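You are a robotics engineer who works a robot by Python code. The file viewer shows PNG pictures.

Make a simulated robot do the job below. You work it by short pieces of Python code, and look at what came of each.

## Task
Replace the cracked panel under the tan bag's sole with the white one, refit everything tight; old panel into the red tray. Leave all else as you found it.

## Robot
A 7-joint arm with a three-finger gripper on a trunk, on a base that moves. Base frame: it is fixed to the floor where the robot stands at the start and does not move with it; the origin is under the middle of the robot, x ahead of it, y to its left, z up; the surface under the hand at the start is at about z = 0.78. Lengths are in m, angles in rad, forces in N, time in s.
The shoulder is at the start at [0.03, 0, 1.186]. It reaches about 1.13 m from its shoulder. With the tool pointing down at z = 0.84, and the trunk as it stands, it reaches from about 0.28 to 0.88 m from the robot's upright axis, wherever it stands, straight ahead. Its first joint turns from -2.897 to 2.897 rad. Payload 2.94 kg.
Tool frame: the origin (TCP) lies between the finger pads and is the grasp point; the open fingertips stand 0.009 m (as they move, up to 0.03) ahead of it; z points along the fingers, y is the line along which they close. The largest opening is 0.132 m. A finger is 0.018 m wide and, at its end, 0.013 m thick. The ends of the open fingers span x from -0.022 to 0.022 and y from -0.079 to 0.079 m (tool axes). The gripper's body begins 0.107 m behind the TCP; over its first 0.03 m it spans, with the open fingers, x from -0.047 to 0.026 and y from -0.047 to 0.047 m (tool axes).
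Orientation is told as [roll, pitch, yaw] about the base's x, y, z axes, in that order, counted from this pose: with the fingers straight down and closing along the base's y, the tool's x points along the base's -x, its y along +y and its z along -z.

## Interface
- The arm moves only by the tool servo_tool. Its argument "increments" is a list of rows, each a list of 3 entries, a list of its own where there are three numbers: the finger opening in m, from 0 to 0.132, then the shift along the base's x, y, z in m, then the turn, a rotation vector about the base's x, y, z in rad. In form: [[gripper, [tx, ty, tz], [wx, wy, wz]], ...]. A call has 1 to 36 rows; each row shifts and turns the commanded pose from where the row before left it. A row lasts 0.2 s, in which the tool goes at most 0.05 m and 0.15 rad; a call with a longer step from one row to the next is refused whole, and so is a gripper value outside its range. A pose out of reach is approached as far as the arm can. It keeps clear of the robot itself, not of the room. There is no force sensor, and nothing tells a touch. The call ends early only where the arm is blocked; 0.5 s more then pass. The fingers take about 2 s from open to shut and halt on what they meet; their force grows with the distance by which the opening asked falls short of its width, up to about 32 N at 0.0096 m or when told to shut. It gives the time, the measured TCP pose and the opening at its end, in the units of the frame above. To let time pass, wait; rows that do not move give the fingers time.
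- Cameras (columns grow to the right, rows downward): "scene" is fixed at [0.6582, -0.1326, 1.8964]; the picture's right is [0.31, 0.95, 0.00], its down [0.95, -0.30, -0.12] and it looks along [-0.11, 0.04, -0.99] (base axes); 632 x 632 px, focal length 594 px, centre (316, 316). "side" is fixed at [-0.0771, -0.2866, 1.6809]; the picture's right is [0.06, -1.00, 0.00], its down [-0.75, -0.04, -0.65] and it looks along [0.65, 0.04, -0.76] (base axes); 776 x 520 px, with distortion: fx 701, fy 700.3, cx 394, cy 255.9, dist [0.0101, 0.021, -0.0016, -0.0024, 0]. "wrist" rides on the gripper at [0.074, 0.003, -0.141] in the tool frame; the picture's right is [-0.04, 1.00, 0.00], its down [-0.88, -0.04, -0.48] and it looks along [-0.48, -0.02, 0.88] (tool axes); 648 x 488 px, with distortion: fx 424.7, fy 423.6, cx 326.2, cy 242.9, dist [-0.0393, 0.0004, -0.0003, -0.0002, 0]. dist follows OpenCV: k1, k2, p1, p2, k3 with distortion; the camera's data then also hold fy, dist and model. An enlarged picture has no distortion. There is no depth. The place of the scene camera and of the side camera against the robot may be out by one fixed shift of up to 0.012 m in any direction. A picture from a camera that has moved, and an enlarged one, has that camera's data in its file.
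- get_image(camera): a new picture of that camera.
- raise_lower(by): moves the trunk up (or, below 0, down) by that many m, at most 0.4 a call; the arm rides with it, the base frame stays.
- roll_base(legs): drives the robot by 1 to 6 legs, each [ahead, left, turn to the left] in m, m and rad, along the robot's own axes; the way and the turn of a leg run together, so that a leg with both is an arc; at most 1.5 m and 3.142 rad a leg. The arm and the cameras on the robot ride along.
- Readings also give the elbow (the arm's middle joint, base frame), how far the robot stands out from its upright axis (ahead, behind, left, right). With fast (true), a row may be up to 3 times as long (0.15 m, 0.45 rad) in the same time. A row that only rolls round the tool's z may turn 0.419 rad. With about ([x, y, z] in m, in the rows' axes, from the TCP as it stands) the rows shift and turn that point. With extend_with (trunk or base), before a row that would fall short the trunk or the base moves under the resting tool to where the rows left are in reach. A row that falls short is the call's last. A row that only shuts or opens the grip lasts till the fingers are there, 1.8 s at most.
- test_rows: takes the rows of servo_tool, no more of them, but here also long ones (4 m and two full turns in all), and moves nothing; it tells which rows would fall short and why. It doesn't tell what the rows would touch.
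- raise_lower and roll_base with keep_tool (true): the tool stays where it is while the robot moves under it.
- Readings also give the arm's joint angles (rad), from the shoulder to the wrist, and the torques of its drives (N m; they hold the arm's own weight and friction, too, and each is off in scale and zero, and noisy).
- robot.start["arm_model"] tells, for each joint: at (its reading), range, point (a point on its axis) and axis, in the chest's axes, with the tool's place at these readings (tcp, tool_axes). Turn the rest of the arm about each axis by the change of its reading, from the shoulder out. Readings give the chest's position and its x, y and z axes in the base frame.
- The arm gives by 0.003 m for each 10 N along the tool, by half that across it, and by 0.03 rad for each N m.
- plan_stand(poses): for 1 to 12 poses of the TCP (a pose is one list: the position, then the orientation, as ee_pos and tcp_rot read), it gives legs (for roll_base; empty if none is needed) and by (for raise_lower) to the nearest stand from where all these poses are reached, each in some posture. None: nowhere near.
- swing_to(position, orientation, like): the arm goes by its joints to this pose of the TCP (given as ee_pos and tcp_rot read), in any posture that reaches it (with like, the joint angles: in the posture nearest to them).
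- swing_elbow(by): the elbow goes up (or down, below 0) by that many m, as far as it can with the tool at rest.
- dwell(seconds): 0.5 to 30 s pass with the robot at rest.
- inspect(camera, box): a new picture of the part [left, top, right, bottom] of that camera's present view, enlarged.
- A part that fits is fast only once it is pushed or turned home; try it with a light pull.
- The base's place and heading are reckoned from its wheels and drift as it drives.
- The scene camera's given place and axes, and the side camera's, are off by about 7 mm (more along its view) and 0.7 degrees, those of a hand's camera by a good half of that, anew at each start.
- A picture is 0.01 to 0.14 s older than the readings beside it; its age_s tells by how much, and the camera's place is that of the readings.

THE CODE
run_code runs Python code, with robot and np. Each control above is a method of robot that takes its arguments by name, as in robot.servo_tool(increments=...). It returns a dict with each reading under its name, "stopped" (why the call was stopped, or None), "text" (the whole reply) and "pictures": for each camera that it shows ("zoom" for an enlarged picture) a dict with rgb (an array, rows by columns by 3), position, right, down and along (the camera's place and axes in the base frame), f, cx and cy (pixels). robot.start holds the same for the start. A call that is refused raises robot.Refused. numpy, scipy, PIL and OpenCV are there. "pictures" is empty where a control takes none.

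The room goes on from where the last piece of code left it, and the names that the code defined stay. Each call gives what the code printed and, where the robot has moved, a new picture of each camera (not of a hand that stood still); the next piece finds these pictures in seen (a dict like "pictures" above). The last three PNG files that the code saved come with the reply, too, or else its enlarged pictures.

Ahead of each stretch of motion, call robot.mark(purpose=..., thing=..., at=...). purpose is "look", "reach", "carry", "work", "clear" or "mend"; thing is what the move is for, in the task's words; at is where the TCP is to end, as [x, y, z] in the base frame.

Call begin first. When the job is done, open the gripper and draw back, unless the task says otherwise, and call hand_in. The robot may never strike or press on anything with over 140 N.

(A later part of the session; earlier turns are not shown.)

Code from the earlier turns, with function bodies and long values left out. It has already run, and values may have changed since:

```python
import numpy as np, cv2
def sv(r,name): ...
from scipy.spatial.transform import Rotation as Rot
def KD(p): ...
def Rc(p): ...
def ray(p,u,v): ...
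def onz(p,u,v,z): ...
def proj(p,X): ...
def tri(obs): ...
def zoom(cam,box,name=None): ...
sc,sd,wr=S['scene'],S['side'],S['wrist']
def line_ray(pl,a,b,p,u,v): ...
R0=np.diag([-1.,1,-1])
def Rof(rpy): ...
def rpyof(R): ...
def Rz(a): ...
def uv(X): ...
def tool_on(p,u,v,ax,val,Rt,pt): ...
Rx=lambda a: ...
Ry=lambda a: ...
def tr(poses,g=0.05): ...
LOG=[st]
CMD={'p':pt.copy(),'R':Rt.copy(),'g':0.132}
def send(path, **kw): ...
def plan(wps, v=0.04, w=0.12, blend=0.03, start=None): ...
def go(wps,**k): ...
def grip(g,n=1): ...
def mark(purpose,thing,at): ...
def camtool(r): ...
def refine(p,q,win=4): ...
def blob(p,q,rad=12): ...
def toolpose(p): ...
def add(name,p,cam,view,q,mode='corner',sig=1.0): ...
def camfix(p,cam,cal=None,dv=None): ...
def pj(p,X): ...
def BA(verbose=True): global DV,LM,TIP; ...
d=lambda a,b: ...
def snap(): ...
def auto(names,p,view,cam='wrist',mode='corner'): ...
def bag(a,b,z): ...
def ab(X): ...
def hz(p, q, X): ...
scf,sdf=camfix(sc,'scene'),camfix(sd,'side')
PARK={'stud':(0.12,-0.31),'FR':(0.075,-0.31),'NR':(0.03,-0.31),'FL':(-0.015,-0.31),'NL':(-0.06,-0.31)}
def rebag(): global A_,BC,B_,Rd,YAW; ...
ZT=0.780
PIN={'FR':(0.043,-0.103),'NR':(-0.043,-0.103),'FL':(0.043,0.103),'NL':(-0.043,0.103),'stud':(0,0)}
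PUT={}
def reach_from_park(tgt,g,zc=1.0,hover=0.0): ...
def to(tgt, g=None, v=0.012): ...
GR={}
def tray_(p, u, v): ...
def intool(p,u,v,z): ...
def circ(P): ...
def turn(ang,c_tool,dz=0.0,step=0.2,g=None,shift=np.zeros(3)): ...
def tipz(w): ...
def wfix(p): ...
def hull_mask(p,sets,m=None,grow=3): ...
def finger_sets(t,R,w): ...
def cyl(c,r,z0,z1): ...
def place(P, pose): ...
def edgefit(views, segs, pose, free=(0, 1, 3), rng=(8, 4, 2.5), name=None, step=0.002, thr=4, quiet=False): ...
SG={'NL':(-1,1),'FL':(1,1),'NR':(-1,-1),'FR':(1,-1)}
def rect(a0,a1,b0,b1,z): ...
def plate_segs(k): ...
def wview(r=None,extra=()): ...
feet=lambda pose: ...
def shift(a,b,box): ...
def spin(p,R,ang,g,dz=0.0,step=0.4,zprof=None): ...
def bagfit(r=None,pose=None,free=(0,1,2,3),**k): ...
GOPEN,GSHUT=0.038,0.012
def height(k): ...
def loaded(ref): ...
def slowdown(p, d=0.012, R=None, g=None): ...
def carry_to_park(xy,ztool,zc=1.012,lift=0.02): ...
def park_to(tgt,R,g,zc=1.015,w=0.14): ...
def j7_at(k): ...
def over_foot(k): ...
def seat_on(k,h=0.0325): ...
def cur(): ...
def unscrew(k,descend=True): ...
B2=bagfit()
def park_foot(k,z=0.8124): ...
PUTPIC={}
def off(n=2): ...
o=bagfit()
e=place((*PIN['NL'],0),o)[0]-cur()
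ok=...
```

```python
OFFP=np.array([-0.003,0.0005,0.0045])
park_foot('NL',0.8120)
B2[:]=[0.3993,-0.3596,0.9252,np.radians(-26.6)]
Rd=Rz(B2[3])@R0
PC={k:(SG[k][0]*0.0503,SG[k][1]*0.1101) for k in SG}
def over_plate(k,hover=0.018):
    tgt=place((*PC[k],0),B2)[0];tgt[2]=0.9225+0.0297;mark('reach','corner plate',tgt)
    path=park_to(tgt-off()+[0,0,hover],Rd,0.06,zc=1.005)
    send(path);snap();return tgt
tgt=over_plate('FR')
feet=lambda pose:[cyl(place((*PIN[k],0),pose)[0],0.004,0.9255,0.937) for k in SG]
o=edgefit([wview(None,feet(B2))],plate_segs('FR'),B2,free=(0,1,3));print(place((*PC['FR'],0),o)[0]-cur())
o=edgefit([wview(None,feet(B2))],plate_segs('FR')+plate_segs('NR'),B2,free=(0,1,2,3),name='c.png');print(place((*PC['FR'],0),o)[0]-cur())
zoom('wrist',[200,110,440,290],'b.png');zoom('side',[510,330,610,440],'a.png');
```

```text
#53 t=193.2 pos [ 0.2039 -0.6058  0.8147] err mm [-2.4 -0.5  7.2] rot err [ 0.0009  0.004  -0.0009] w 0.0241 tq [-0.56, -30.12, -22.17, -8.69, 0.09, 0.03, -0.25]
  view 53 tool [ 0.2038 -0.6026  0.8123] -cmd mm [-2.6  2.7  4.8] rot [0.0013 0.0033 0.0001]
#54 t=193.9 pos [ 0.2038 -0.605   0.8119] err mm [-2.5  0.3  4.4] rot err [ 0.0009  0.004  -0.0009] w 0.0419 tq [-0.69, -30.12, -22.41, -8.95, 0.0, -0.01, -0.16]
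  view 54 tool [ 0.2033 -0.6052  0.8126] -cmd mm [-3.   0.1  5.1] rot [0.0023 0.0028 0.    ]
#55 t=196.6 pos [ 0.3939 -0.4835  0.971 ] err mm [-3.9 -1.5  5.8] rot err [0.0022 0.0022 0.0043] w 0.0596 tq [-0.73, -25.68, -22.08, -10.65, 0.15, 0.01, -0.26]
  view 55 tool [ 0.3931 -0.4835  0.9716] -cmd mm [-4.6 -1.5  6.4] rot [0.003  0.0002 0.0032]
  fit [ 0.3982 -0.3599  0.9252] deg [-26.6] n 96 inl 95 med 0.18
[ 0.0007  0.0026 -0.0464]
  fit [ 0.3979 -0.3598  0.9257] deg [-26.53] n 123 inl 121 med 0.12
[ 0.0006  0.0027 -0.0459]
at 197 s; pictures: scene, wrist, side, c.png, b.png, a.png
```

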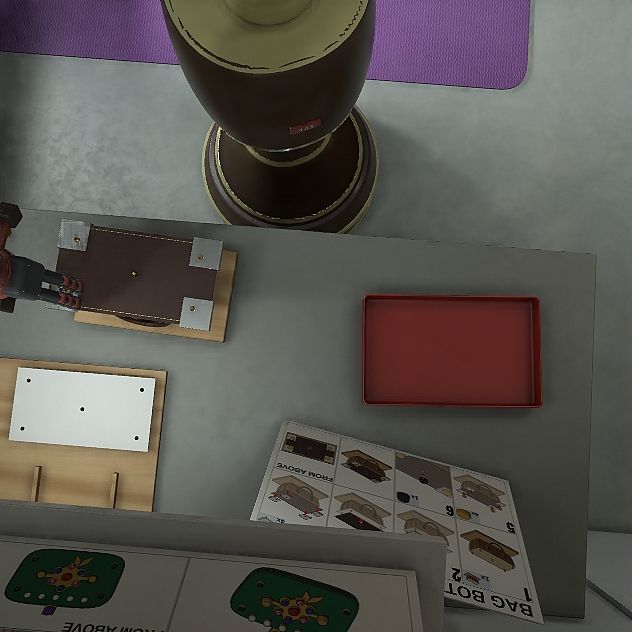

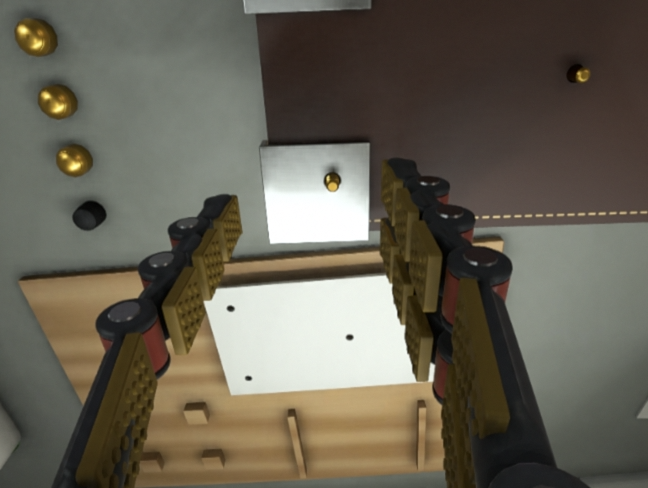

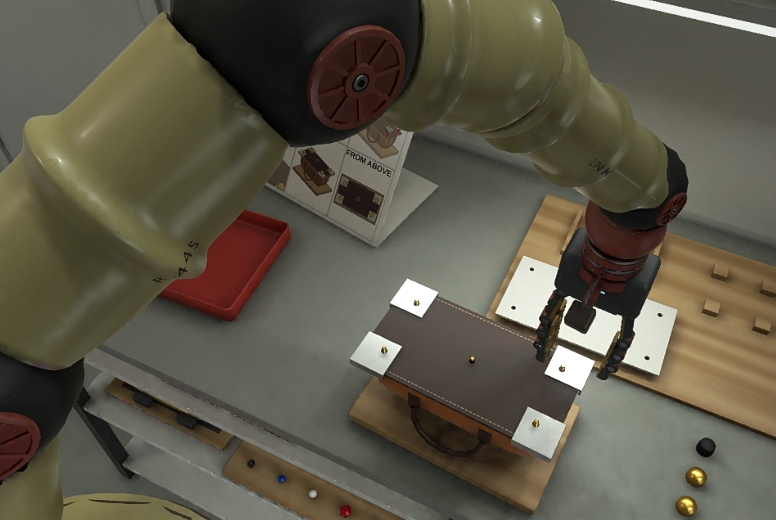

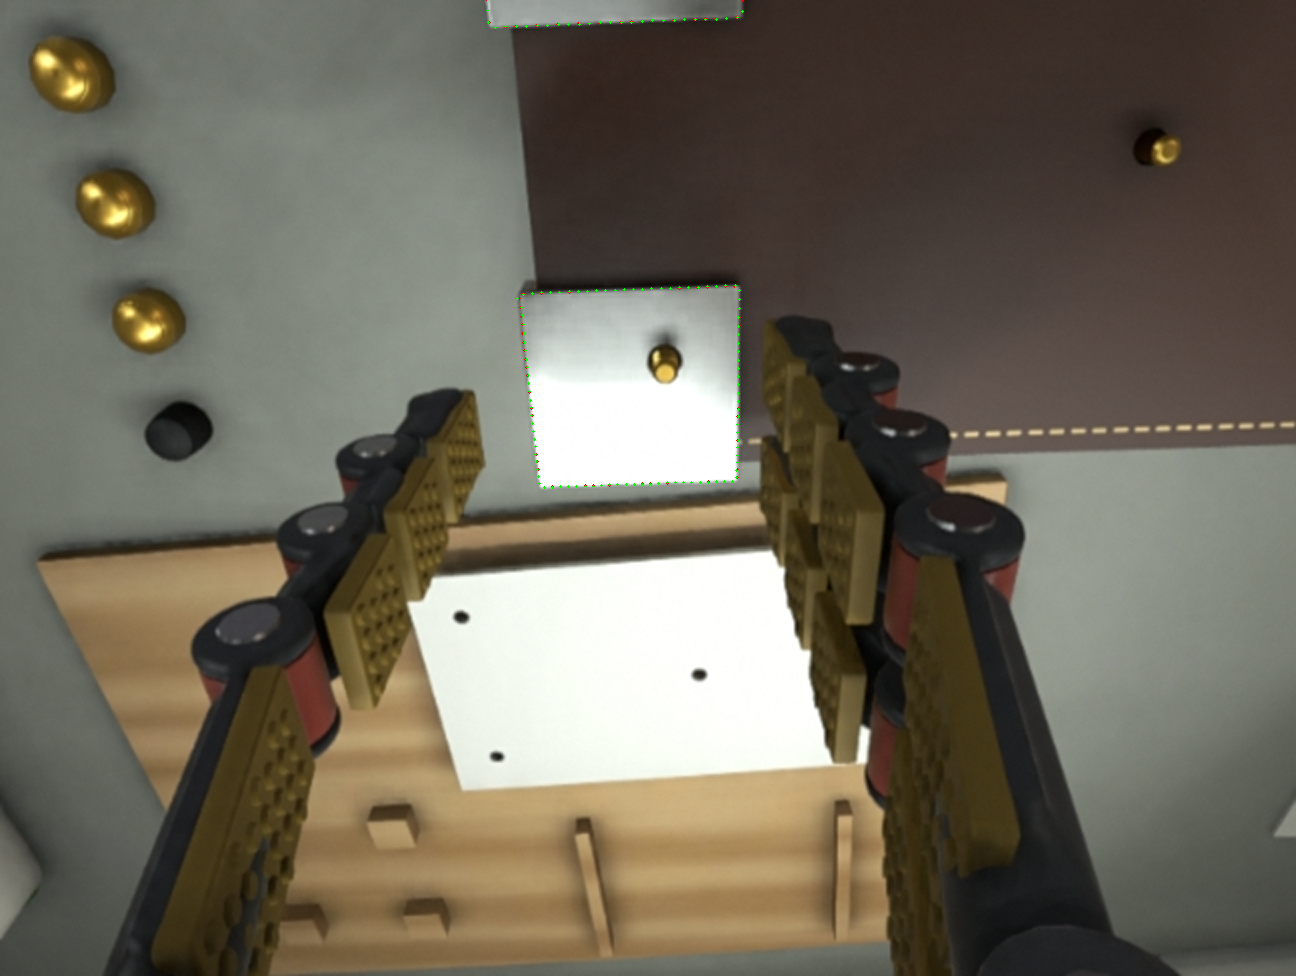

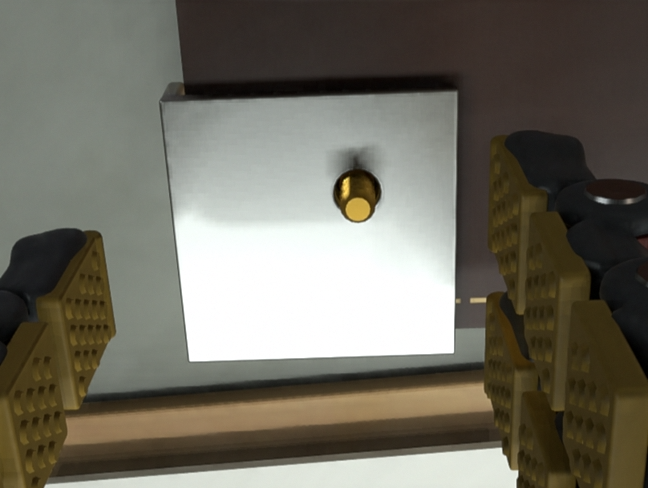

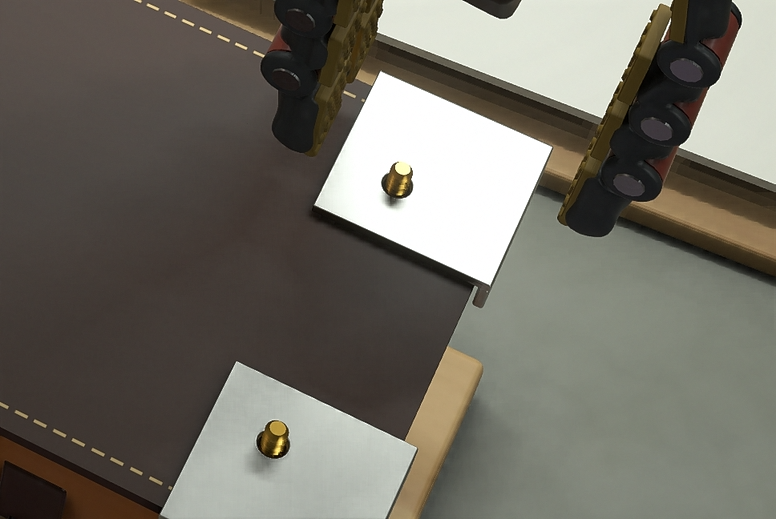

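```python
GPL=0.042
def grab_plate(k,o,h=0.0266):
    t=place((*PC[k],0),o)[0];t[2]=0.5*(o[2]+0.9254)+h
    p0=CMD['p'].copy();p=p0+(t-cur());R_=Rz(o[3])@R0
    send([(p0+(p-p0)*np.array([min(1,1.6*f),min(1,1.6*f),f]),R_,0.057) for f in (0.35,0.7,0.9,1)])
    grip(GPL);snap()
o=edgefit([wview(None,feet(B2))],plate_segs('FR')+plate_segs('NR'),B2,free=(0,1,2,3))
grab_plate('FR',o);zoom('wrist',[200,110,440,290],'a.png')
mark('carry','corner plate',bag(0.119,-0.235,0.819))
p=CMD['p'].copy();send([(p+[0,0,0.02*f],CMD['R'],GPL) for f in (0.15,0.4,0.7,1)]);snap()
zoom('wrist',[200,110,440,290],'b.png');zoom('side',[510,310,610,420],'c.png');
```

```text
fit [ 0.3979 -0.3598  0.9257] deg [-26.53] n 123 inl 121 med 0.12
#56 t=197.7 pos [ 0.3945 -0.4799  0.9509] err mm [-3.8 -0.6  5.1] rot err [0.0049 0.0031 0.003 ] w 0.0572 tq [-0.18, -25.11, -22.36, -10.44, 0.08, -0.13, -0.2]
#57 t=198.9 pos [ 0.395  -0.4802  0.9537] err mm [-3.3 -0.9  7.9] rot err [-0.0009  0.0027  0.004 ] w 0.0489 tq [-1.1, -24.4, -21.52, -10.23, 0.21, -0.23, -0.13]
  view 57 tool [ 0.3947 -0.4798  0.9535] -cmd mm [-3.7 -0.5  7.7] rot [-0.0015  0.0026  0.0042]
#58 t=200.1 pos [ 0.3952 -0.4806  0.9719] err mm [-3.1 -1.3  6.1] rot err [-0.0018  0.0031  0.002 ] w 0.0489 tq [-0.16, -25.28, -22.67, -10.82, 0.16, 0.12, -0.22]
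  view 58 tool [ 0.3943 -0.4795  0.9713] -cmd mm [-4.1 -0.3  5.5] rot [-0.0026  0.0036  0.0027]
at 200 s; pictures: scene, wrist, side, a.png, b.png, c.png
```

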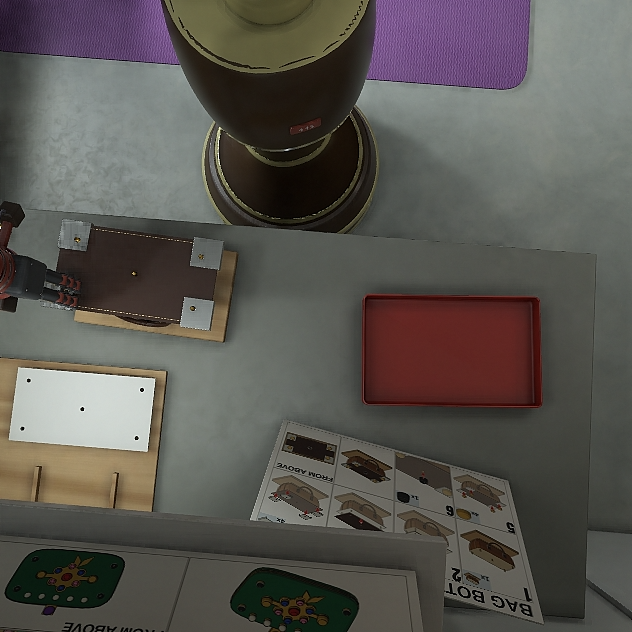

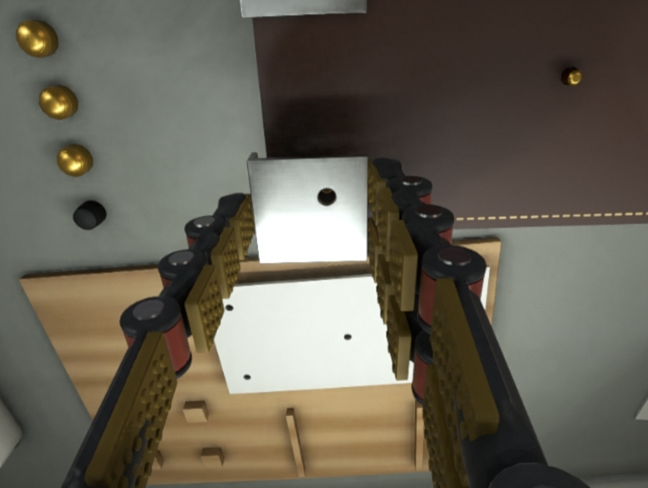

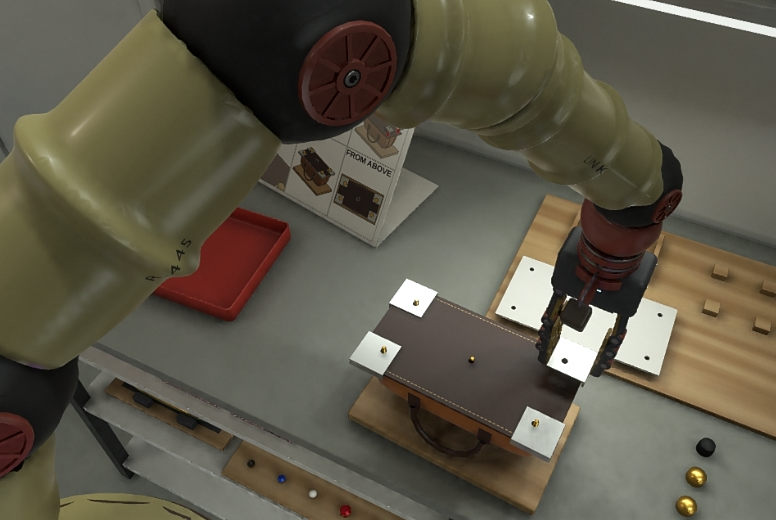

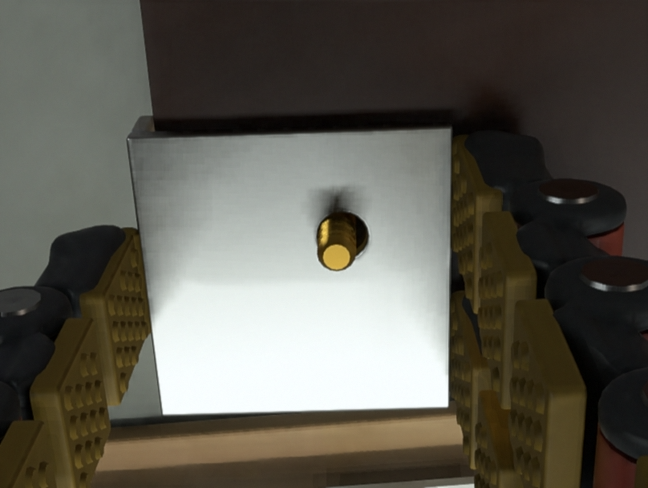

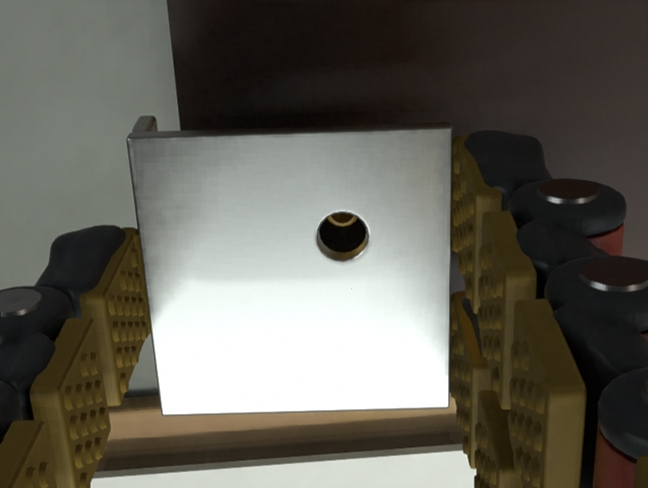

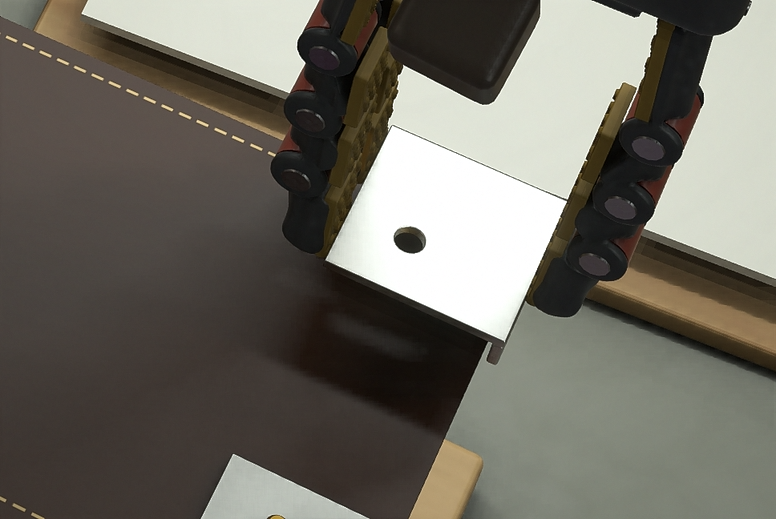

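```python
PSQ=rect(-0.0242,0.0242,-0.0242,0.0242,0)
def held_plate(h=0.028,name=None):
    t,R=LOG[-1]['tp'];c=t+R@np.array([0,0,h]);yw=rpyof(R)[2]
    p=wfix(LOG[-1]['pictures']['wrist']);w=LOG[-1]['gripper_width']
    o=edgefit([(p,hull_mask(p,finger_sets(t,R,w+0.004),grow=0))],PSQ,[*c,yw,0,0],free=(0,1,2,3),rng=(6,3,2),name=name,step=0.001)
    print('  plate-tool mm',np.round((o[:3]-t)*1e3,1),'dyaw',round(np.degrees(o[3]-yw),2));return o,t
o,t=held_plate()
PPARK={'FR':(0.119,-0.235),'NR':(0.056,-0.235),'FL':(-0.007,-0.235),'NL':(-0.07,-0.235)}
PPUT={}
def park_plate(k,h):
    global OFFP
    z=ZT+0.0115+h;mark('carry','corner plate',bag(*PPARK[k],z))
    OFFP=off()*[1,1,1]+[0.0005,0.0005,-0.0005]
    carry_to_park(PPARK[k],z,zc=1.0,lift=0.008);snap()
    mark('clear','corner plate',cur()+[0,0,0.06]);grip(0.06);snap()
    PPUT[k]=held_plate(h)[0];zoom('wrist',[200,110,440,290],'a.png');zoom('side',[600,380,740,520],'b.png')
park_plate('FR',t[2]-o[2])
```

```text
fit [ 0.3941 -0.4795  0.9434] deg [-26.36   0.     0.  ] n 192 inl 184 med 0.14
  plate-tool mm [ -0.2  -0.  -27.9] dyaw 0.01
#59 t=203.4 pos [ 0.3972 -0.6197  0.8187] err mm [-3.1 -0.6  5.4] rot err [ 0.0004 -0.0013  0.0043] w 0.0489 tq [-0.3, -33.6, -24.25, -10.68, 0.2, 0.1, -0.25]
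  view 59 tool [ 0.398  -0.6176  0.819 ] -cmd mm [-2.3  1.6  5.8] rot [ 0.0007 -0.0006  0.0025]
#60 t=204.4 pos [ 0.3965 -0.6196  0.8173] err mm [-3.8 -0.5  4. ] rot err [ 0.0031 -0.0004  0.0043] w 0.0601 tq [-0.77, -33.97, -24.25, -11.1, 0.04, 0.07, -0.24]
  view 60 tool [ 0.3966 -0.6198  0.8182] -cmd mm [-3.7 -0.7  4.9] rot [0.0029 0.0017 0.0032]
  fit [ 0.3967 -0.6198  0.7907] deg [-26.5   0.    0. ] n 192 inl 192 med 0.15
  plate-tool mm [  0.1   0.  -27.5] dyaw -0.08
at 204 s; pictures: scene, wrist, side, a.png, b.png
```

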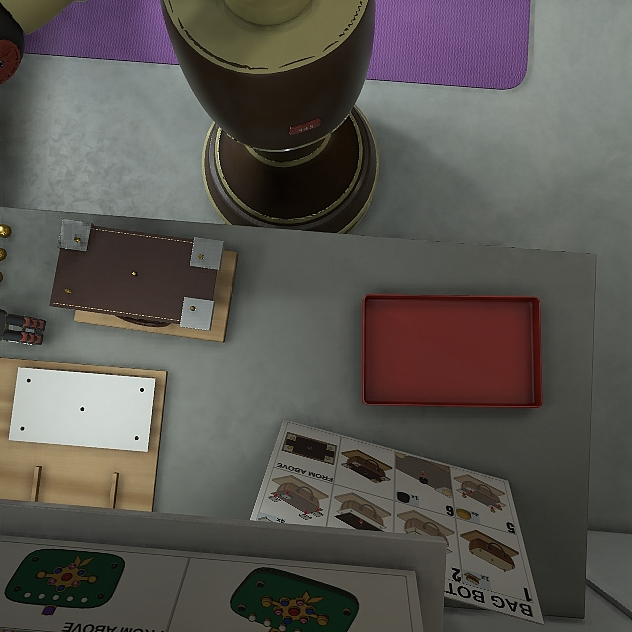

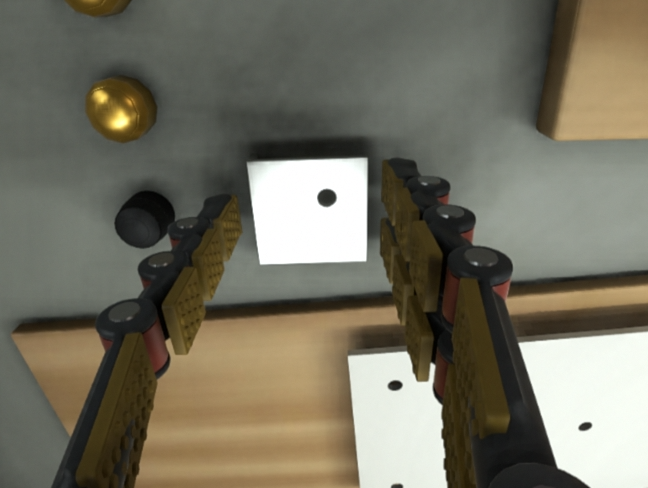

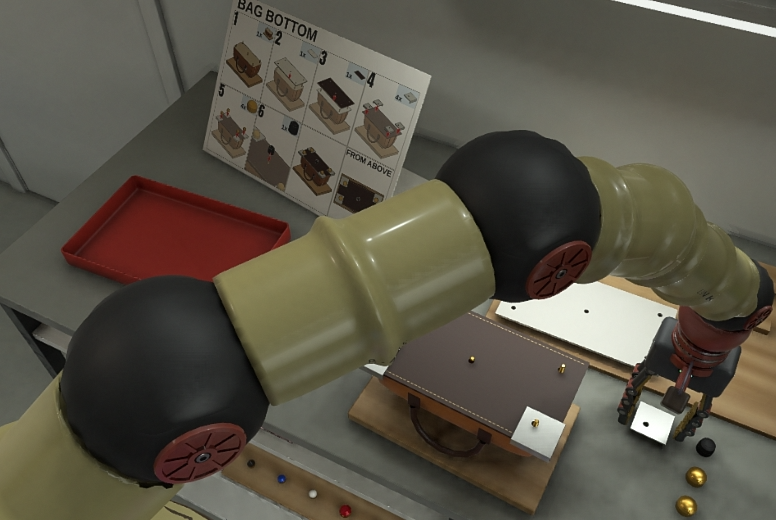

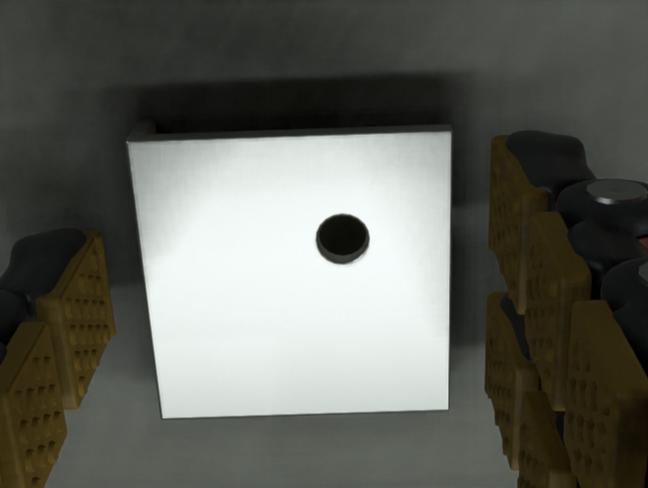

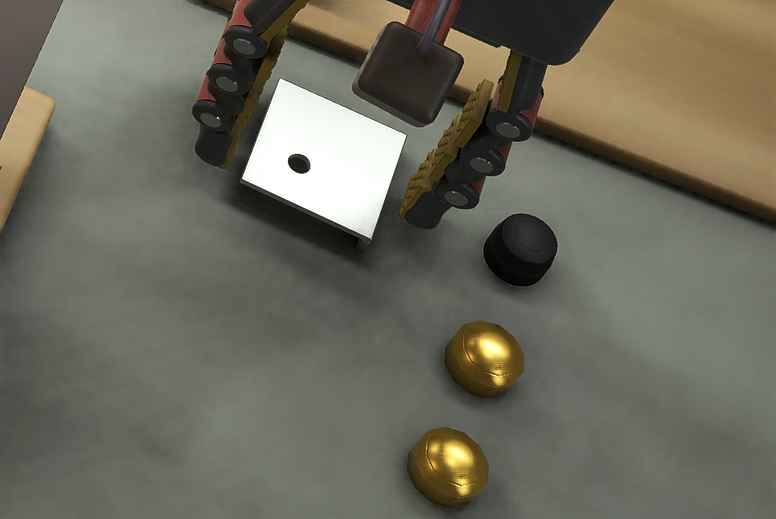

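```python
def park_to(tgt,R,g,zc=1.015,w=0.14):
    p=CMD['p'].copy();up=p+[0,0,0.06];u=(tgt-p)*[1,1,0];u/=np.linalg.norm(u)
    way=p+u*0.015;way[2]=zc-0.035;way2=p+u*0.05;way2[2]=zc;mid=tgt.copy();mid[2]=max(zc,tgt[2])
    a=Rot.from_matrix(R@CMD['R'].T).as_rotvec()[2] if isinstance(R,np.ndarray) else R
    path=plan([(up,None,g),(way,None,g),(way2,None,g),(mid,None,g),(tgt,None,g)],v=min(0.042,0.5*w/max(abs(a),1e-3)*0.85),blend=0.022)
    n=len(path);s=np.clip((np.arange(n)+1-1.5)/(n-2.0),0,1)
    return [(q,Rz(a*t)@CMD['R'],g) for (q,_,_),t in zip(path,s)]
B2[:2]=[0.3985,-0.3597]
def take_plate(k,others=()):
    over_plate(k)
    segs=plate_segs(k)+sum([plate_segs(j) for j in others],[])
    o=edgefit([wview(None,feet(B2))],segs,B2,free=(0,1,2,3),step=0.001)
    o=edgefit([wview(None,feet(B2))],plate_segs(k),o,free=(0,1,3),step=0.001,rng=(4,2.5))
    e=place((*PC[k],0),o)[0]-cur();print(e)
    assert np.linalg.norm(e[:2])<0.006 and abs(o[2]-0.9254)<0.002
    grab_plate(k,o)
    assert 0.046<LOG[-1]['gripper_width']<0.051
    mark('carry','corner plate',bag(*PPARK[k],0.819))
    p=CMD['p'].copy();send([(p+[0,0,0.02*f],CMD['R'],GPL) for f in (0.15,0.4,0.7,1)]);snap()
    o,t=held_plate(name='c.png');h=t[2]-o[2]
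    assert 0.025<h<0.0305
    park_plate(k,h)
take_plate('NR')
```

```text
#61 t=207.2 pos [ 0.3032 -0.4363  0.9727] err mm [-4.  -0.2  7.8] rot err [ 0.0004 -0.0013  0.0043] w 0.0601 tq [-1.06, -20.16, -20.3, -10.27, 0.07, 0.1, -0.17]
  view 61 tool [ 0.3029 -0.434   0.9732] -cmd mm [-4.3  2.1  8.4] rot [ 0.0005 -0.0004  0.0026]
  fit [ 0.3996 -0.3574  0.925 ] deg [-26.61] n 192 inl 192 med 0.08
  fit [ 0.3996 -0.3574  0.925 ] deg [-26.61] n 192 inl 192 med 0.08
[ 0.0024  0.0007 -0.0482]
#62 t=208.2 pos [ 0.3069 -0.4356  0.9514] err mm [-2.7 -0.2  7.9] rot err [ 0.0031 -0.0004  0.0044] w 0.0575 tq [-0.28, -19.07, -18.61, -8.48, 0.09, 0.07, -0.18]
#63 t=209.4 pos [ 0.3073 -0.4356  0.9519] err mm [-2.3 -0.2  8.4] rot err [ 0.0004 -0.0013  0.0014] w 0.0486 tq [-1.14, -19.02, -18.09, -8.45, 0.05, -0.43, -0.18]
  view 63 tool [ 0.3074 -0.4359  0.9519] -cmd mm [-2.2 -0.5  8.5] rot [ 0.0024 -0.0021  0.0006]
#64 t=210.6 pos [ 0.3067 -0.4359  0.9708] err mm [-2.9 -0.5  7.3] rot err [-0.0022 -0.      0.0034] w 0.0486 tq [-0.25, -20.46, -20.77, -10.03, 0.02, 0.15, -0.18]
  view 64 tool [ 0.3062 -0.4359  0.9695] -cmd mm [-3.4 -0.5  6.1] rot [-0.0007  0.0012  0.0016]
  fit [ 0.3051 -0.4353  0.9411] deg [-26.24   0.     0.  ] n 192 inl 178 med 0.13
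  plate-tool mm [ -1.1   0.6 -28.4] dyaw 0.27
#65 t=214.2 pos [ 0.3401 -0.5922  0.8192] err mm [-2.9 -1.7  6.1] rot err [-0.0013  0.0018  0.0033] w 0.0486 tq [-0.72, -32.57, -23.21, -9.91, 0.07, 0.03, -0.27]
  view 65 tool [ 0.3405 -0.5913  0.8199] -cmd mm [-2.5 -0.8  6.8] rot [-0.0017 -0.0003  0.0008]
#66 t=215.2 pos [ 0.3405 -0.5919  0.8193] err mm [-2.5 -1.4  6.2] rot err [-0.0013  0.0018  0.0033] w 0.0603 tq [-0.88, -31.35, -23.22, -9.84, 0.01, 0.1, -0.24]
  view 66 tool [ 0.3408 -0.591   0.82  ] -cmd mm [-2.3 -0.5  6.9] rot [-0.0009  0.0006  0.0009]
  fit [ 0.3394 -0.59    0.7918] deg [-26.61   0.     0.  ] n 192 inl 192 med 0.13
  plate-tool mm [ -1.4   0.9 -28.2] dyaw -0.06
at 215 s; pictures: scene, wrist, side, c.png, a.png, b.png
```

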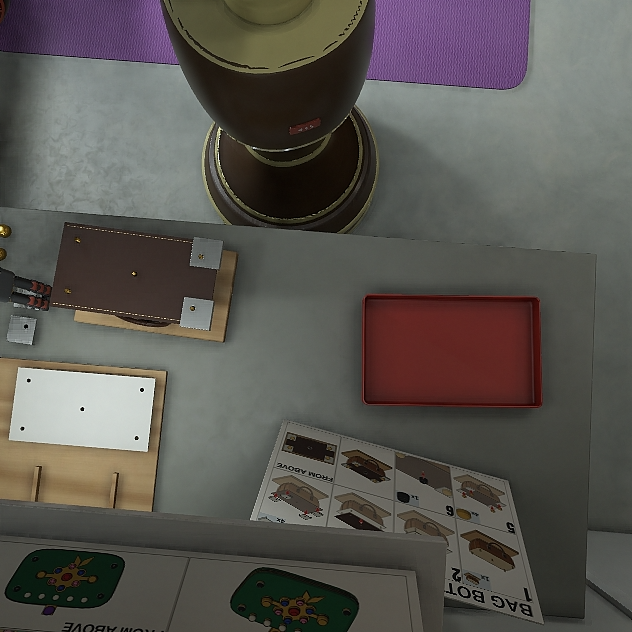

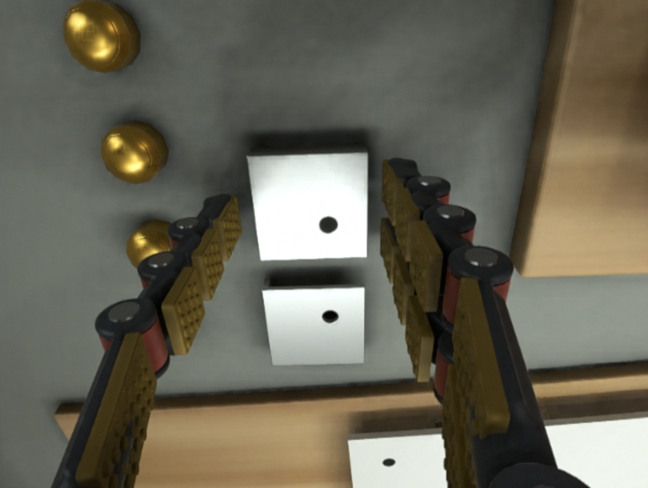

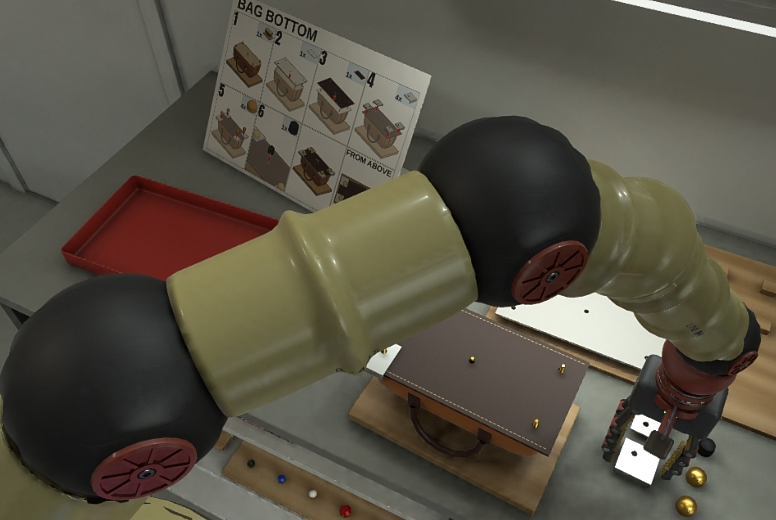

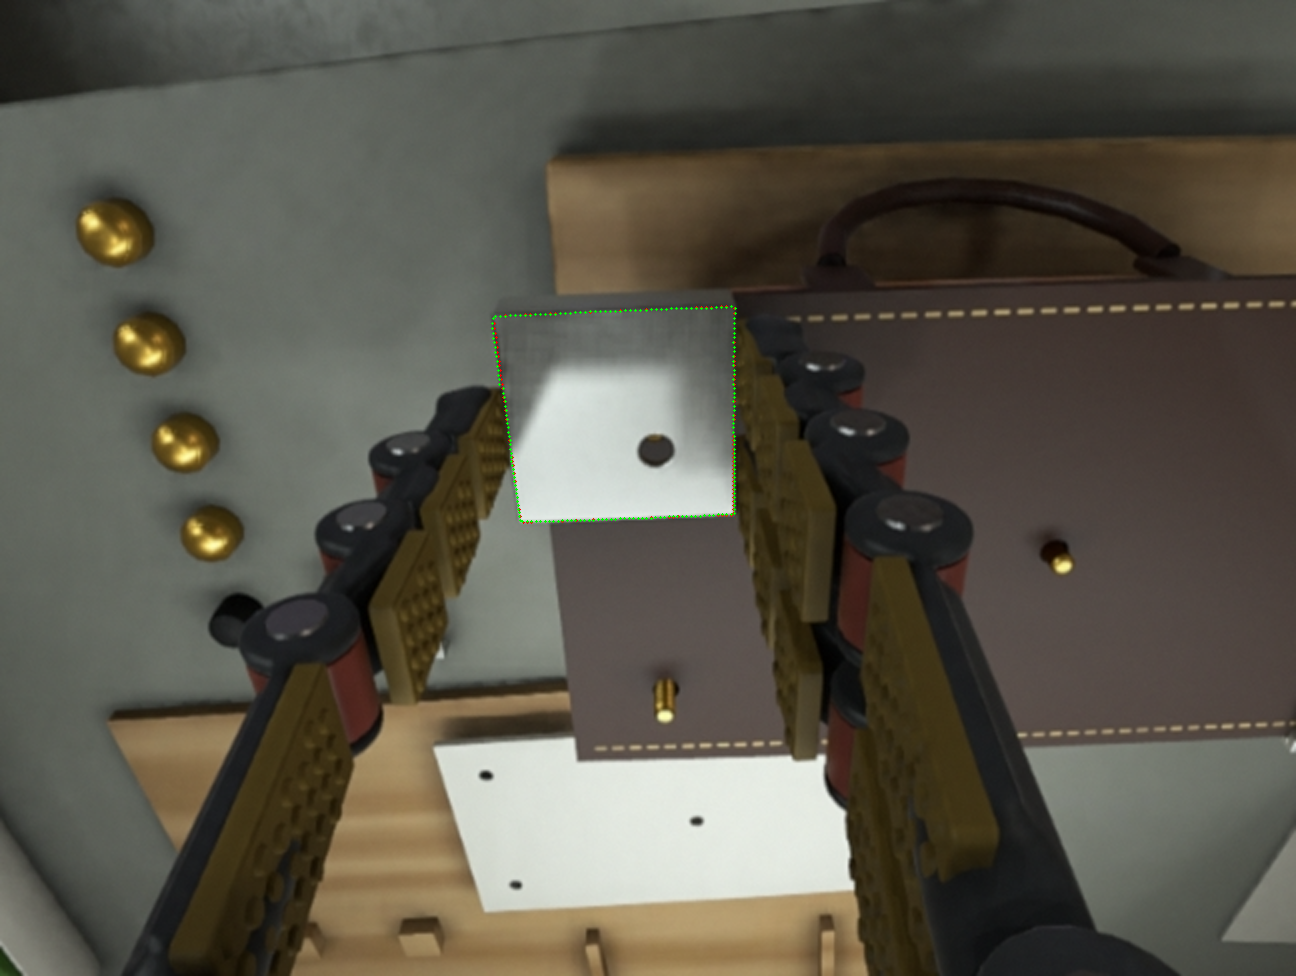

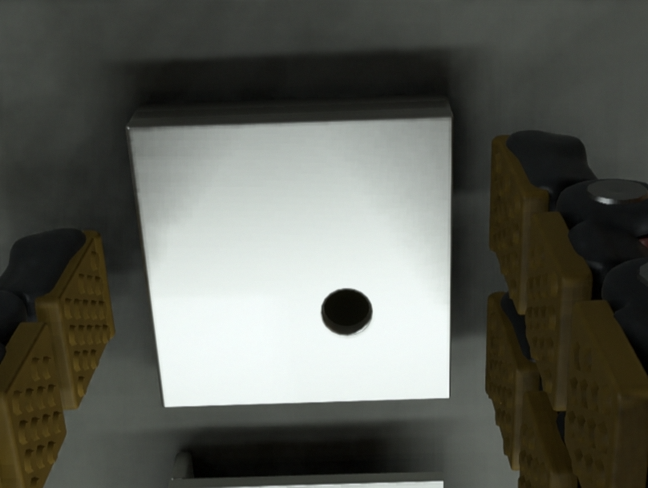

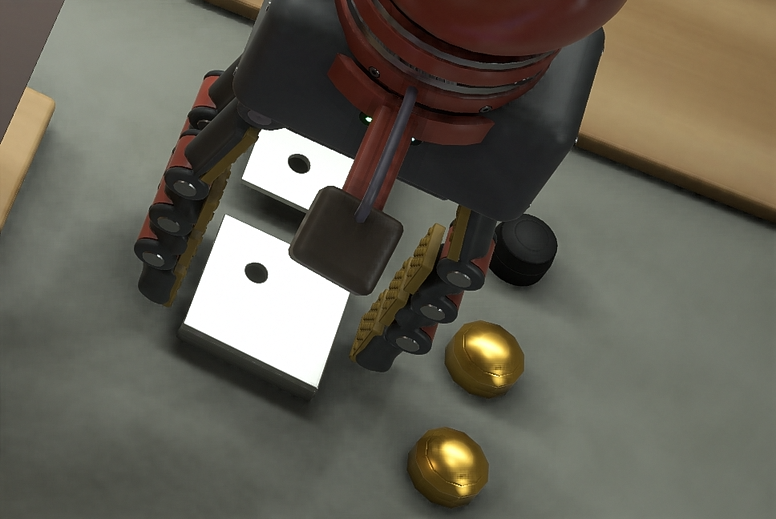

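```python
take_plate('FL',['NL'])
take_plate('NL')
```

```text
#67 t=218.6 pos [ 0.4932 -0.2831  0.9704] err mm [-2.  0.  7.] rot err [-0.0013  0.0018  0.0033] w 0.0603 tq [-1.2, -21.86, -21.15, -10.26, 0.15, -0.05, -0.23]
  view 67 tool [ 0.493  -0.2819  0.9704] -cmd mm [-2.1  1.3  7.1] rot [-0.0008  0.0012  0.0027]
  fit [ 0.3993 -0.3583  0.9249] deg [-26.28] n 246 inl 246 med 0.16
  fit [ 0.3993 -0.3583  0.9249] deg [-26.24] n 192 inl 192 med 0.16
[ 0.0001  0.     -0.0456]
#68 t=219.7 pos [ 0.4923 -0.2835  0.9508] err mm [-2.9 -0.4  6.1] rot err [-0.0009  0.0049 -0.004 ] w 0.057 tq [-0.66, -21.27, -20.13, -9.27, -0.1, -0.07, -0.16]
#69 t=221.2 pos [ 0.4928 -0.2839  0.9513] err mm [-2.4 -0.8  6.6] rot err [-0.0031  0.0004  0.003 ] w 0.0487 tq [-1.07, -20.56, -18.82, -8.1, 0.3, 0.12, -0.21]
  view 69 tool [ 0.4938 -0.2825  0.9532] -cmd mm [-1.4  0.6  8.6] rot [0.0009 0.0024 0.0001]
#70 t=222.5 pos [ 0.4926 -0.2845  0.9715] err mm [-2.6 -1.4  6.8] rot err [0.0049 0.0032 0.002 ] w 0.0487 tq [-0.99, -23.6, -19.83, -10.66, 0.05, 0.13, -0.28]
  view 70 tool [ 0.4921 -0.2846  0.971 ] -cmd mm [-3.2 -1.5  6.4] rot [0.0038 0.0023 0.0011]
  fit [ 0.4922 -0.2847  0.9433] deg [-26.52   0.     0.  ] n 192 inl 192 med 0.09
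  plate-tool mm [  0.2  -0.1 -27.8] dyaw -0.35
#71 t=227.0 pos [ 0.2829 -0.563   0.8197] err mm [-3.4 -1.   7.4] rot err [ 0.0004 -0.0013 -0.0007] w 0.0487 tq [-1.15, -29.41, -21.92, -8.49, 0.15, 0.02, -0.19]
  view 71 tool [ 0.2831 -0.5624  0.82  ] -cmd mm [-3.3 -0.4  7.7] rot [ 0.0018 -0.001  -0.0021]
#72 t=228.0 pos [ 0.2816 -0.5629  0.8187] err mm [-4.7 -0.9  6.4] rot err [ 0.0031 -0.0005 -0.0007] w 0.0602 tq [-0.48, -29.14, -22.02, -9.09, 0.01, 0.11, -0.23]
  view 72 tool [ 0.2825 -0.562   0.8193] -cmd mm [-3.8  0.   7. ] rot [ 0.0027  0.0004 -0.0006]
  fit [ 0.2826 -0.5618  0.7912] deg [-26.74   0.     0.  ] n 192 inl 192 med 0.08
  plate-tool mm [  0.    0.2 -28.1] dyaw -0.11
#73 t=231.3 pos [ 0.4032 -0.2399  0.9691] err mm [-3.2 -1.4  6.2] rot err [0.0013 0.0027 0.0003] w 0.0602 tq [-0.95, -16.97, -18.83, -8.97, 0.09, -0.01, -0.2]
  view 73 tool [ 0.4043 -0.2392  0.969 ] -cmd mm [-2.1 -0.7  6.2] rot [0.0021 0.0013 0.0001]
  fit [ 0.3996 -0.3582  0.9245] deg [-26.24] n 189 inl 188 med 0.09
  fit [ 0.3996 -0.3582  0.9245] deg [-26.24] n 189 inl 188 med 0.09
[-0.0011  0.002  -0.0445]
#74 t=232.3 pos [ 0.402  -0.2373  0.952 ] err mm [-3.2 -0.7  6.6] rot err [ 0.0018  0.0013 -0.002 ] w 0.0572 tq [-0.8, -17.29, -18.64, -8.37, 0.1, -0.14, -0.22]
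#75 t=233.3 pos [ 0.4018 -0.2377  0.9532] err mm [-3.4 -1.1  7.8] rot err [ 0.0022  0.0022 -0.002 ] w 0.0488 tq [-0.82, -16.71, -18.25, -8.49, 0.11, 0.04, -0.24]
  view 75 tool [ 0.4013 -0.2366  0.9535] -cmd mm [-3.9 -0.1  8.1] rot [ 0.003   0.0022 -0.0008]
#76 t=234.4 pos [ 0.4015 -0.2374  0.9713] err mm [-3.7 -0.8  5.9] rot err [ 0.0018  0.0013 -0.002 ] w 0.0488 tq [-0.64, -16.0, -19.08, -9.35, 0.14, 0.12, -0.22]
  view 76 tool [ 0.401  -0.2359  0.9721] -cmd mm [-4.2  0.6  6.7] rot [ 0.0017  0.0002 -0.0006]
  fit [ 0.4023 -0.2367  0.9441] deg [-26.38   0.     0.  ] n 192 inl 192 med 0.11
  plate-tool mm [  1.3  -0.8 -28.1] dyaw -0.11
#77 t=238.9 pos [ 0.2287 -0.5349  0.8179] err mm [-3.2 -0.7  5.2] rot err [ 0.0018 -0.0009 -0.0037] w 0.0488 tq [-0.78, -25.31, -20.57, -7.71, 0.01, 0.03, -0.26]
  view 77 tool [ 0.2279 -0.5349  0.818 ] -cmd mm [-4.  -0.8  5.4] rot [ 0.0019  0.0013 -0.0029]
#78 t=239.9 pos [ 0.2304 -0.5342  0.8185] err mm [-1.5 -0.   5.8] rot err [ 0.0031  0.0018 -0.0027] w 0.0602 tq [-0.43, -27.29, -21.01, -7.91, 0.09, 0.1, -0.25]
  view 78 tool [ 0.229  -0.5342  0.8179] -cmd mm [-3.  -0.   5.2] rot [ 0.0046  0.0022 -0.0035]
  fit [ 0.23   -0.535   0.7912] deg [-26.96   0.     0.  ] n 192 inl 192 med 0.09
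  plate-tool mm [  1.   -0.8 -26.7] dyaw -0.16
at 240 s; pictures: scene, wrist, side, c.png, a.png, b.png
```

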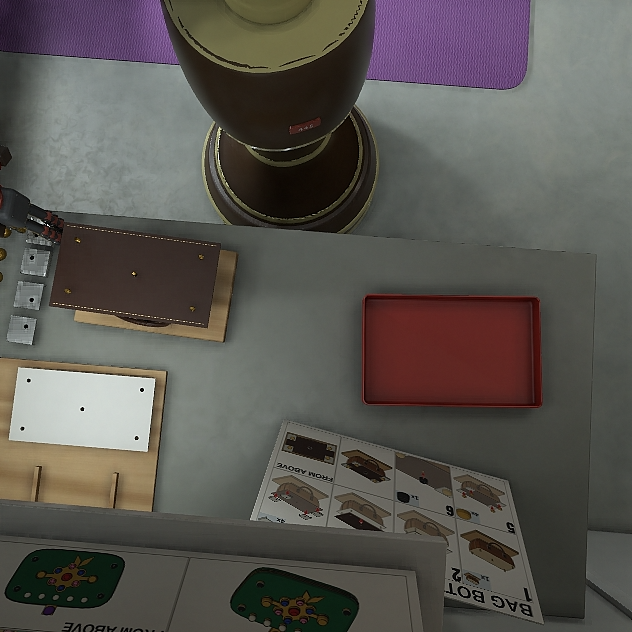

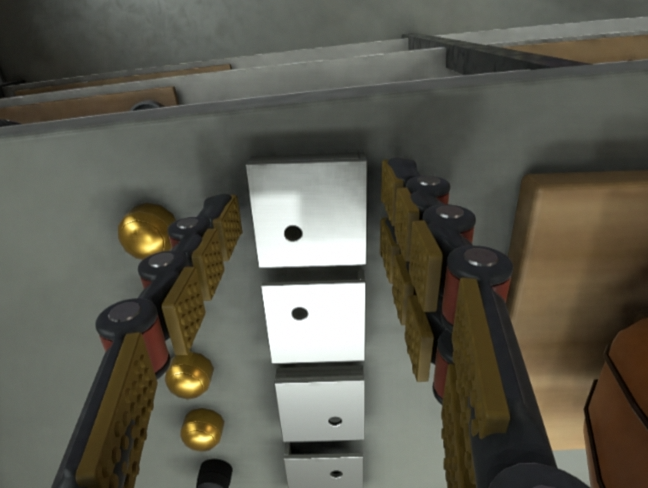

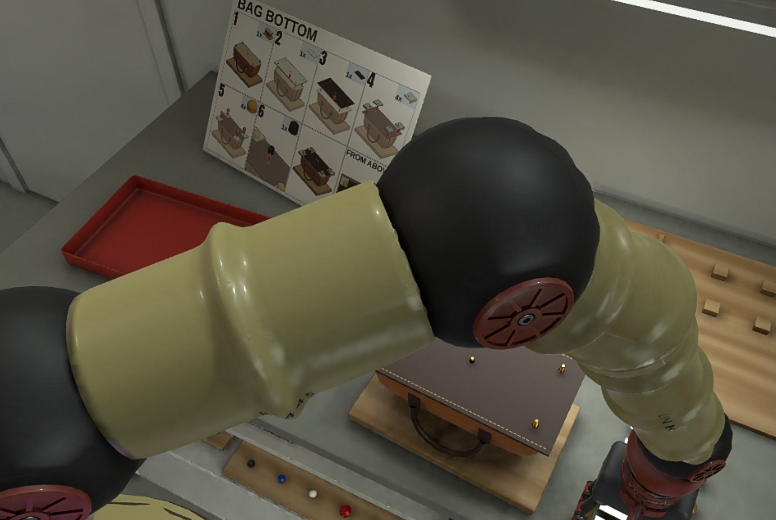

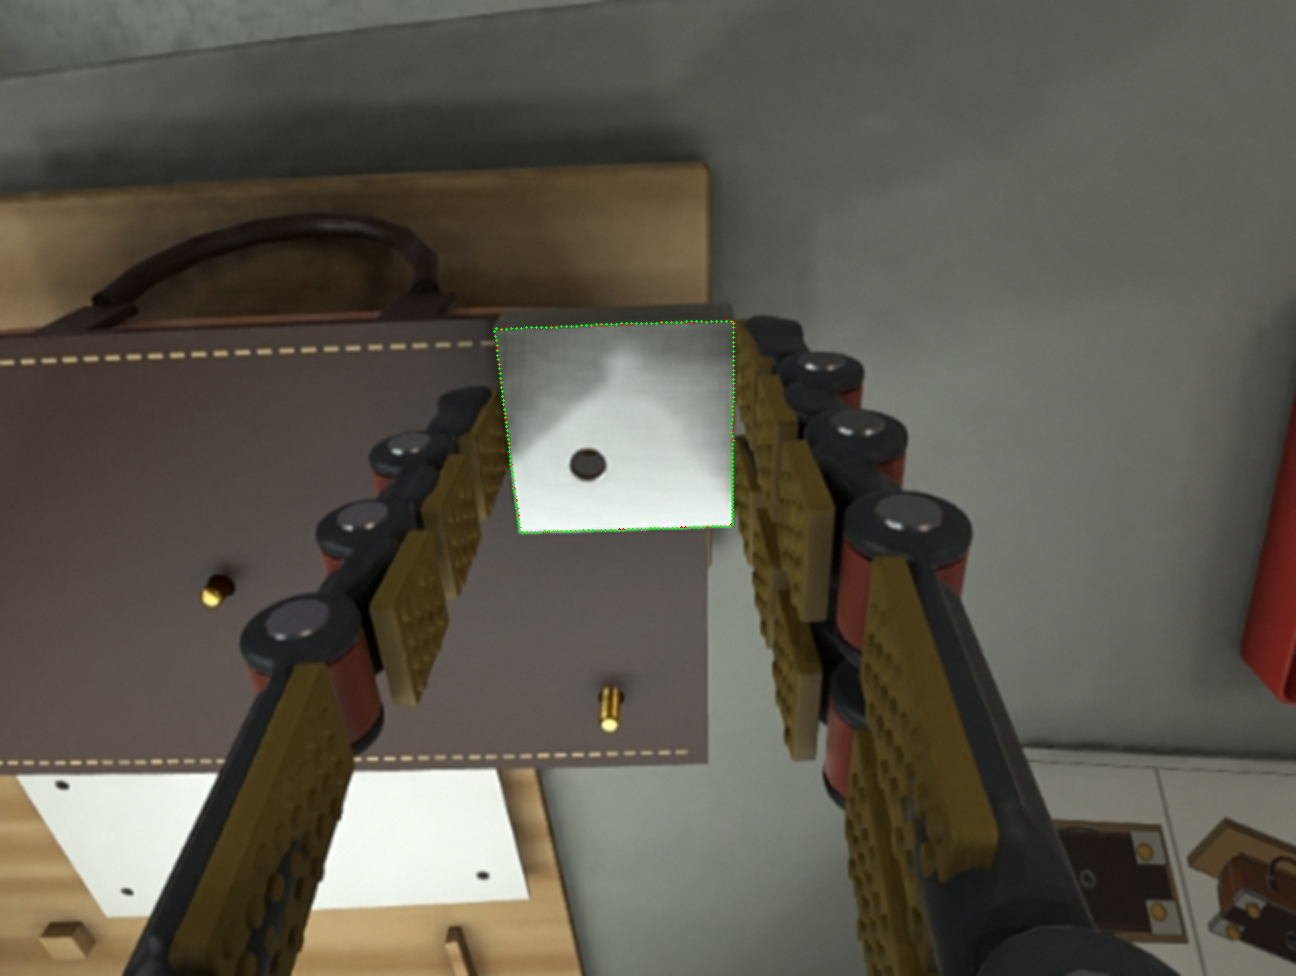

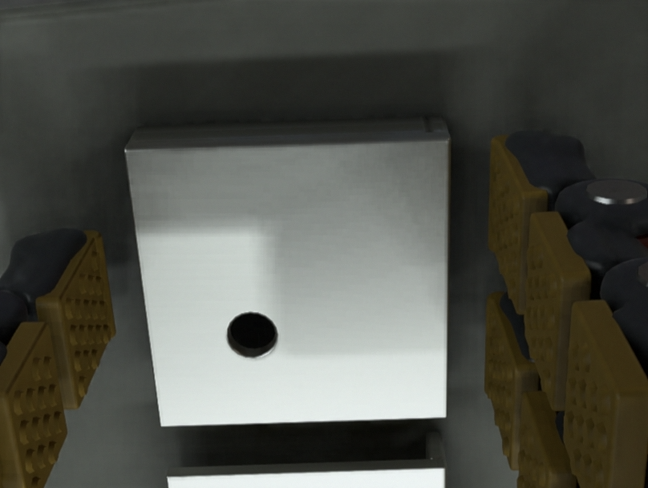

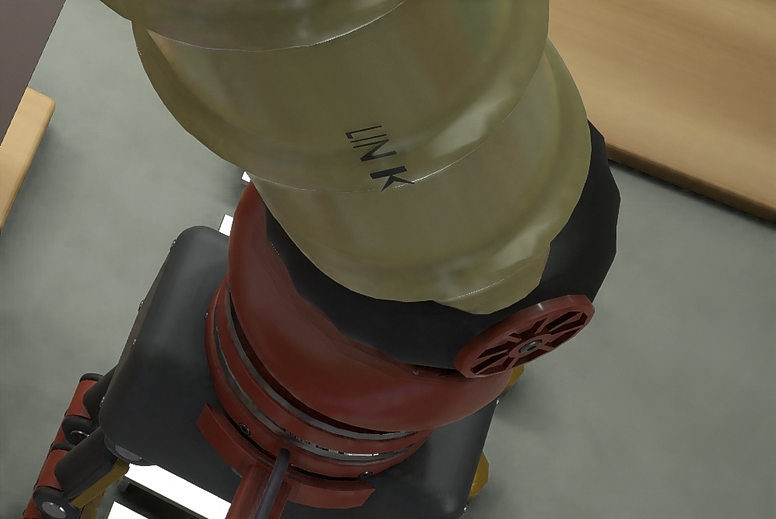

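```python
C79=zoom('scene',[40,200,250,350],'a.png');q=camfix(C79,'scene')
pose=np.array([0.399,-0.359,0.9225,np.radians(-26.5)])
E=[]
for i,sg in enumerate(rect(-0.0698,0.0698,-0.1297,0.1297,0)):
    pass
SOLE=rect(-0.0698,0.0698,-0.1297,0.1297,0)
o=edgefit([(q,None)],SOLE,pose,free=(0,1,2,3),name='b.png')
for i in (58,64,70,76):
    t,R=LOG[i]['tp'];c=t+R@[0,0,0.028]
    edgefit([wview(LOG[i],[[c+R@np.array([x,y,z]) for x in (-.027,.027) for y in (-.027,.027) for z in (0,.012)]])],SOLE,o,free=(0,1,2,3))
SO=o.copy()
scf=camfix(sc,'scene')
T1=zoom('scene',[340,270,560,430],'c.png')
for n,u,z in [('edge',(0.5,207.5),.78),('edge',(300.5,231.5),.78),('edge',(596.5,254.5),.78),('base',(237.5,252.5),.795),('base',(224.5,342),.795),('tray',(363,295),.81),('tray',(541,297),.81),('tray',(542,406),.81),('tray',(362,405),.81)]:
    X=onz(scf,*u,z);print(n,X,uv(X))
sdf=camfix(sd,'side')
for a,b in [((364,297),(233,312)),((540,298),(63,251)),((541,405),(135,178)),((363,404),(290,225))]: print(tri([(scf,*a),(sdf,*b)]))
```

```text
fit [ 0.4054 -0.3583  0.9334] deg [-26.46] n 289 inl 246 med 0.14
Traceback (most recent call last):
  File "code45", line 11, in <module>
    edgefit([wview(LOG[i],[[c+R@np.array([x,y,z]) for x in (-.027,.027) for y in (-.027,.027) for z in (0,.012)]])],SOLE,o,free=(0,1,2,3))
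    ~~~~~~~^^^^^^^^^^^^^^^^^^^^^^^^^^^^^^^^^^^^^^^^^^^^^^^^^^^^^^^^^^^^^^^^^^^^^^^^^^^^^^^^^^^^^^^^^^^^^^^^^^^^^^^^^^^^^^^^^^^^^^^^^^^^^^^
  File "code27", line 50, in edgefit
    s=least_squares(res,pose[free],loss='cauchy',f_scale=max(0.4,R_/6),x_scale=0.001);pose[free]=s.x
  File "code27", line 49, in res
    return np.concatenate([((pj(p,place(P[i],q))-e)*nn).sum(1) for (p,m),(i,e,nn) in zip(views,M) if len(i)])
           ~~~~~~~~~~~~~~^^^^^^^^^^^^^^^^^^^^^^^^^^^^^^^^^^^^^^^^^^^^^^^^^^^^^^^^^^^^^^^^^^^^^^^^^^^^^^^^^^^^
ValueError: need at least one array to concatenate
at 240 s; pictures: a.png, b.png
```

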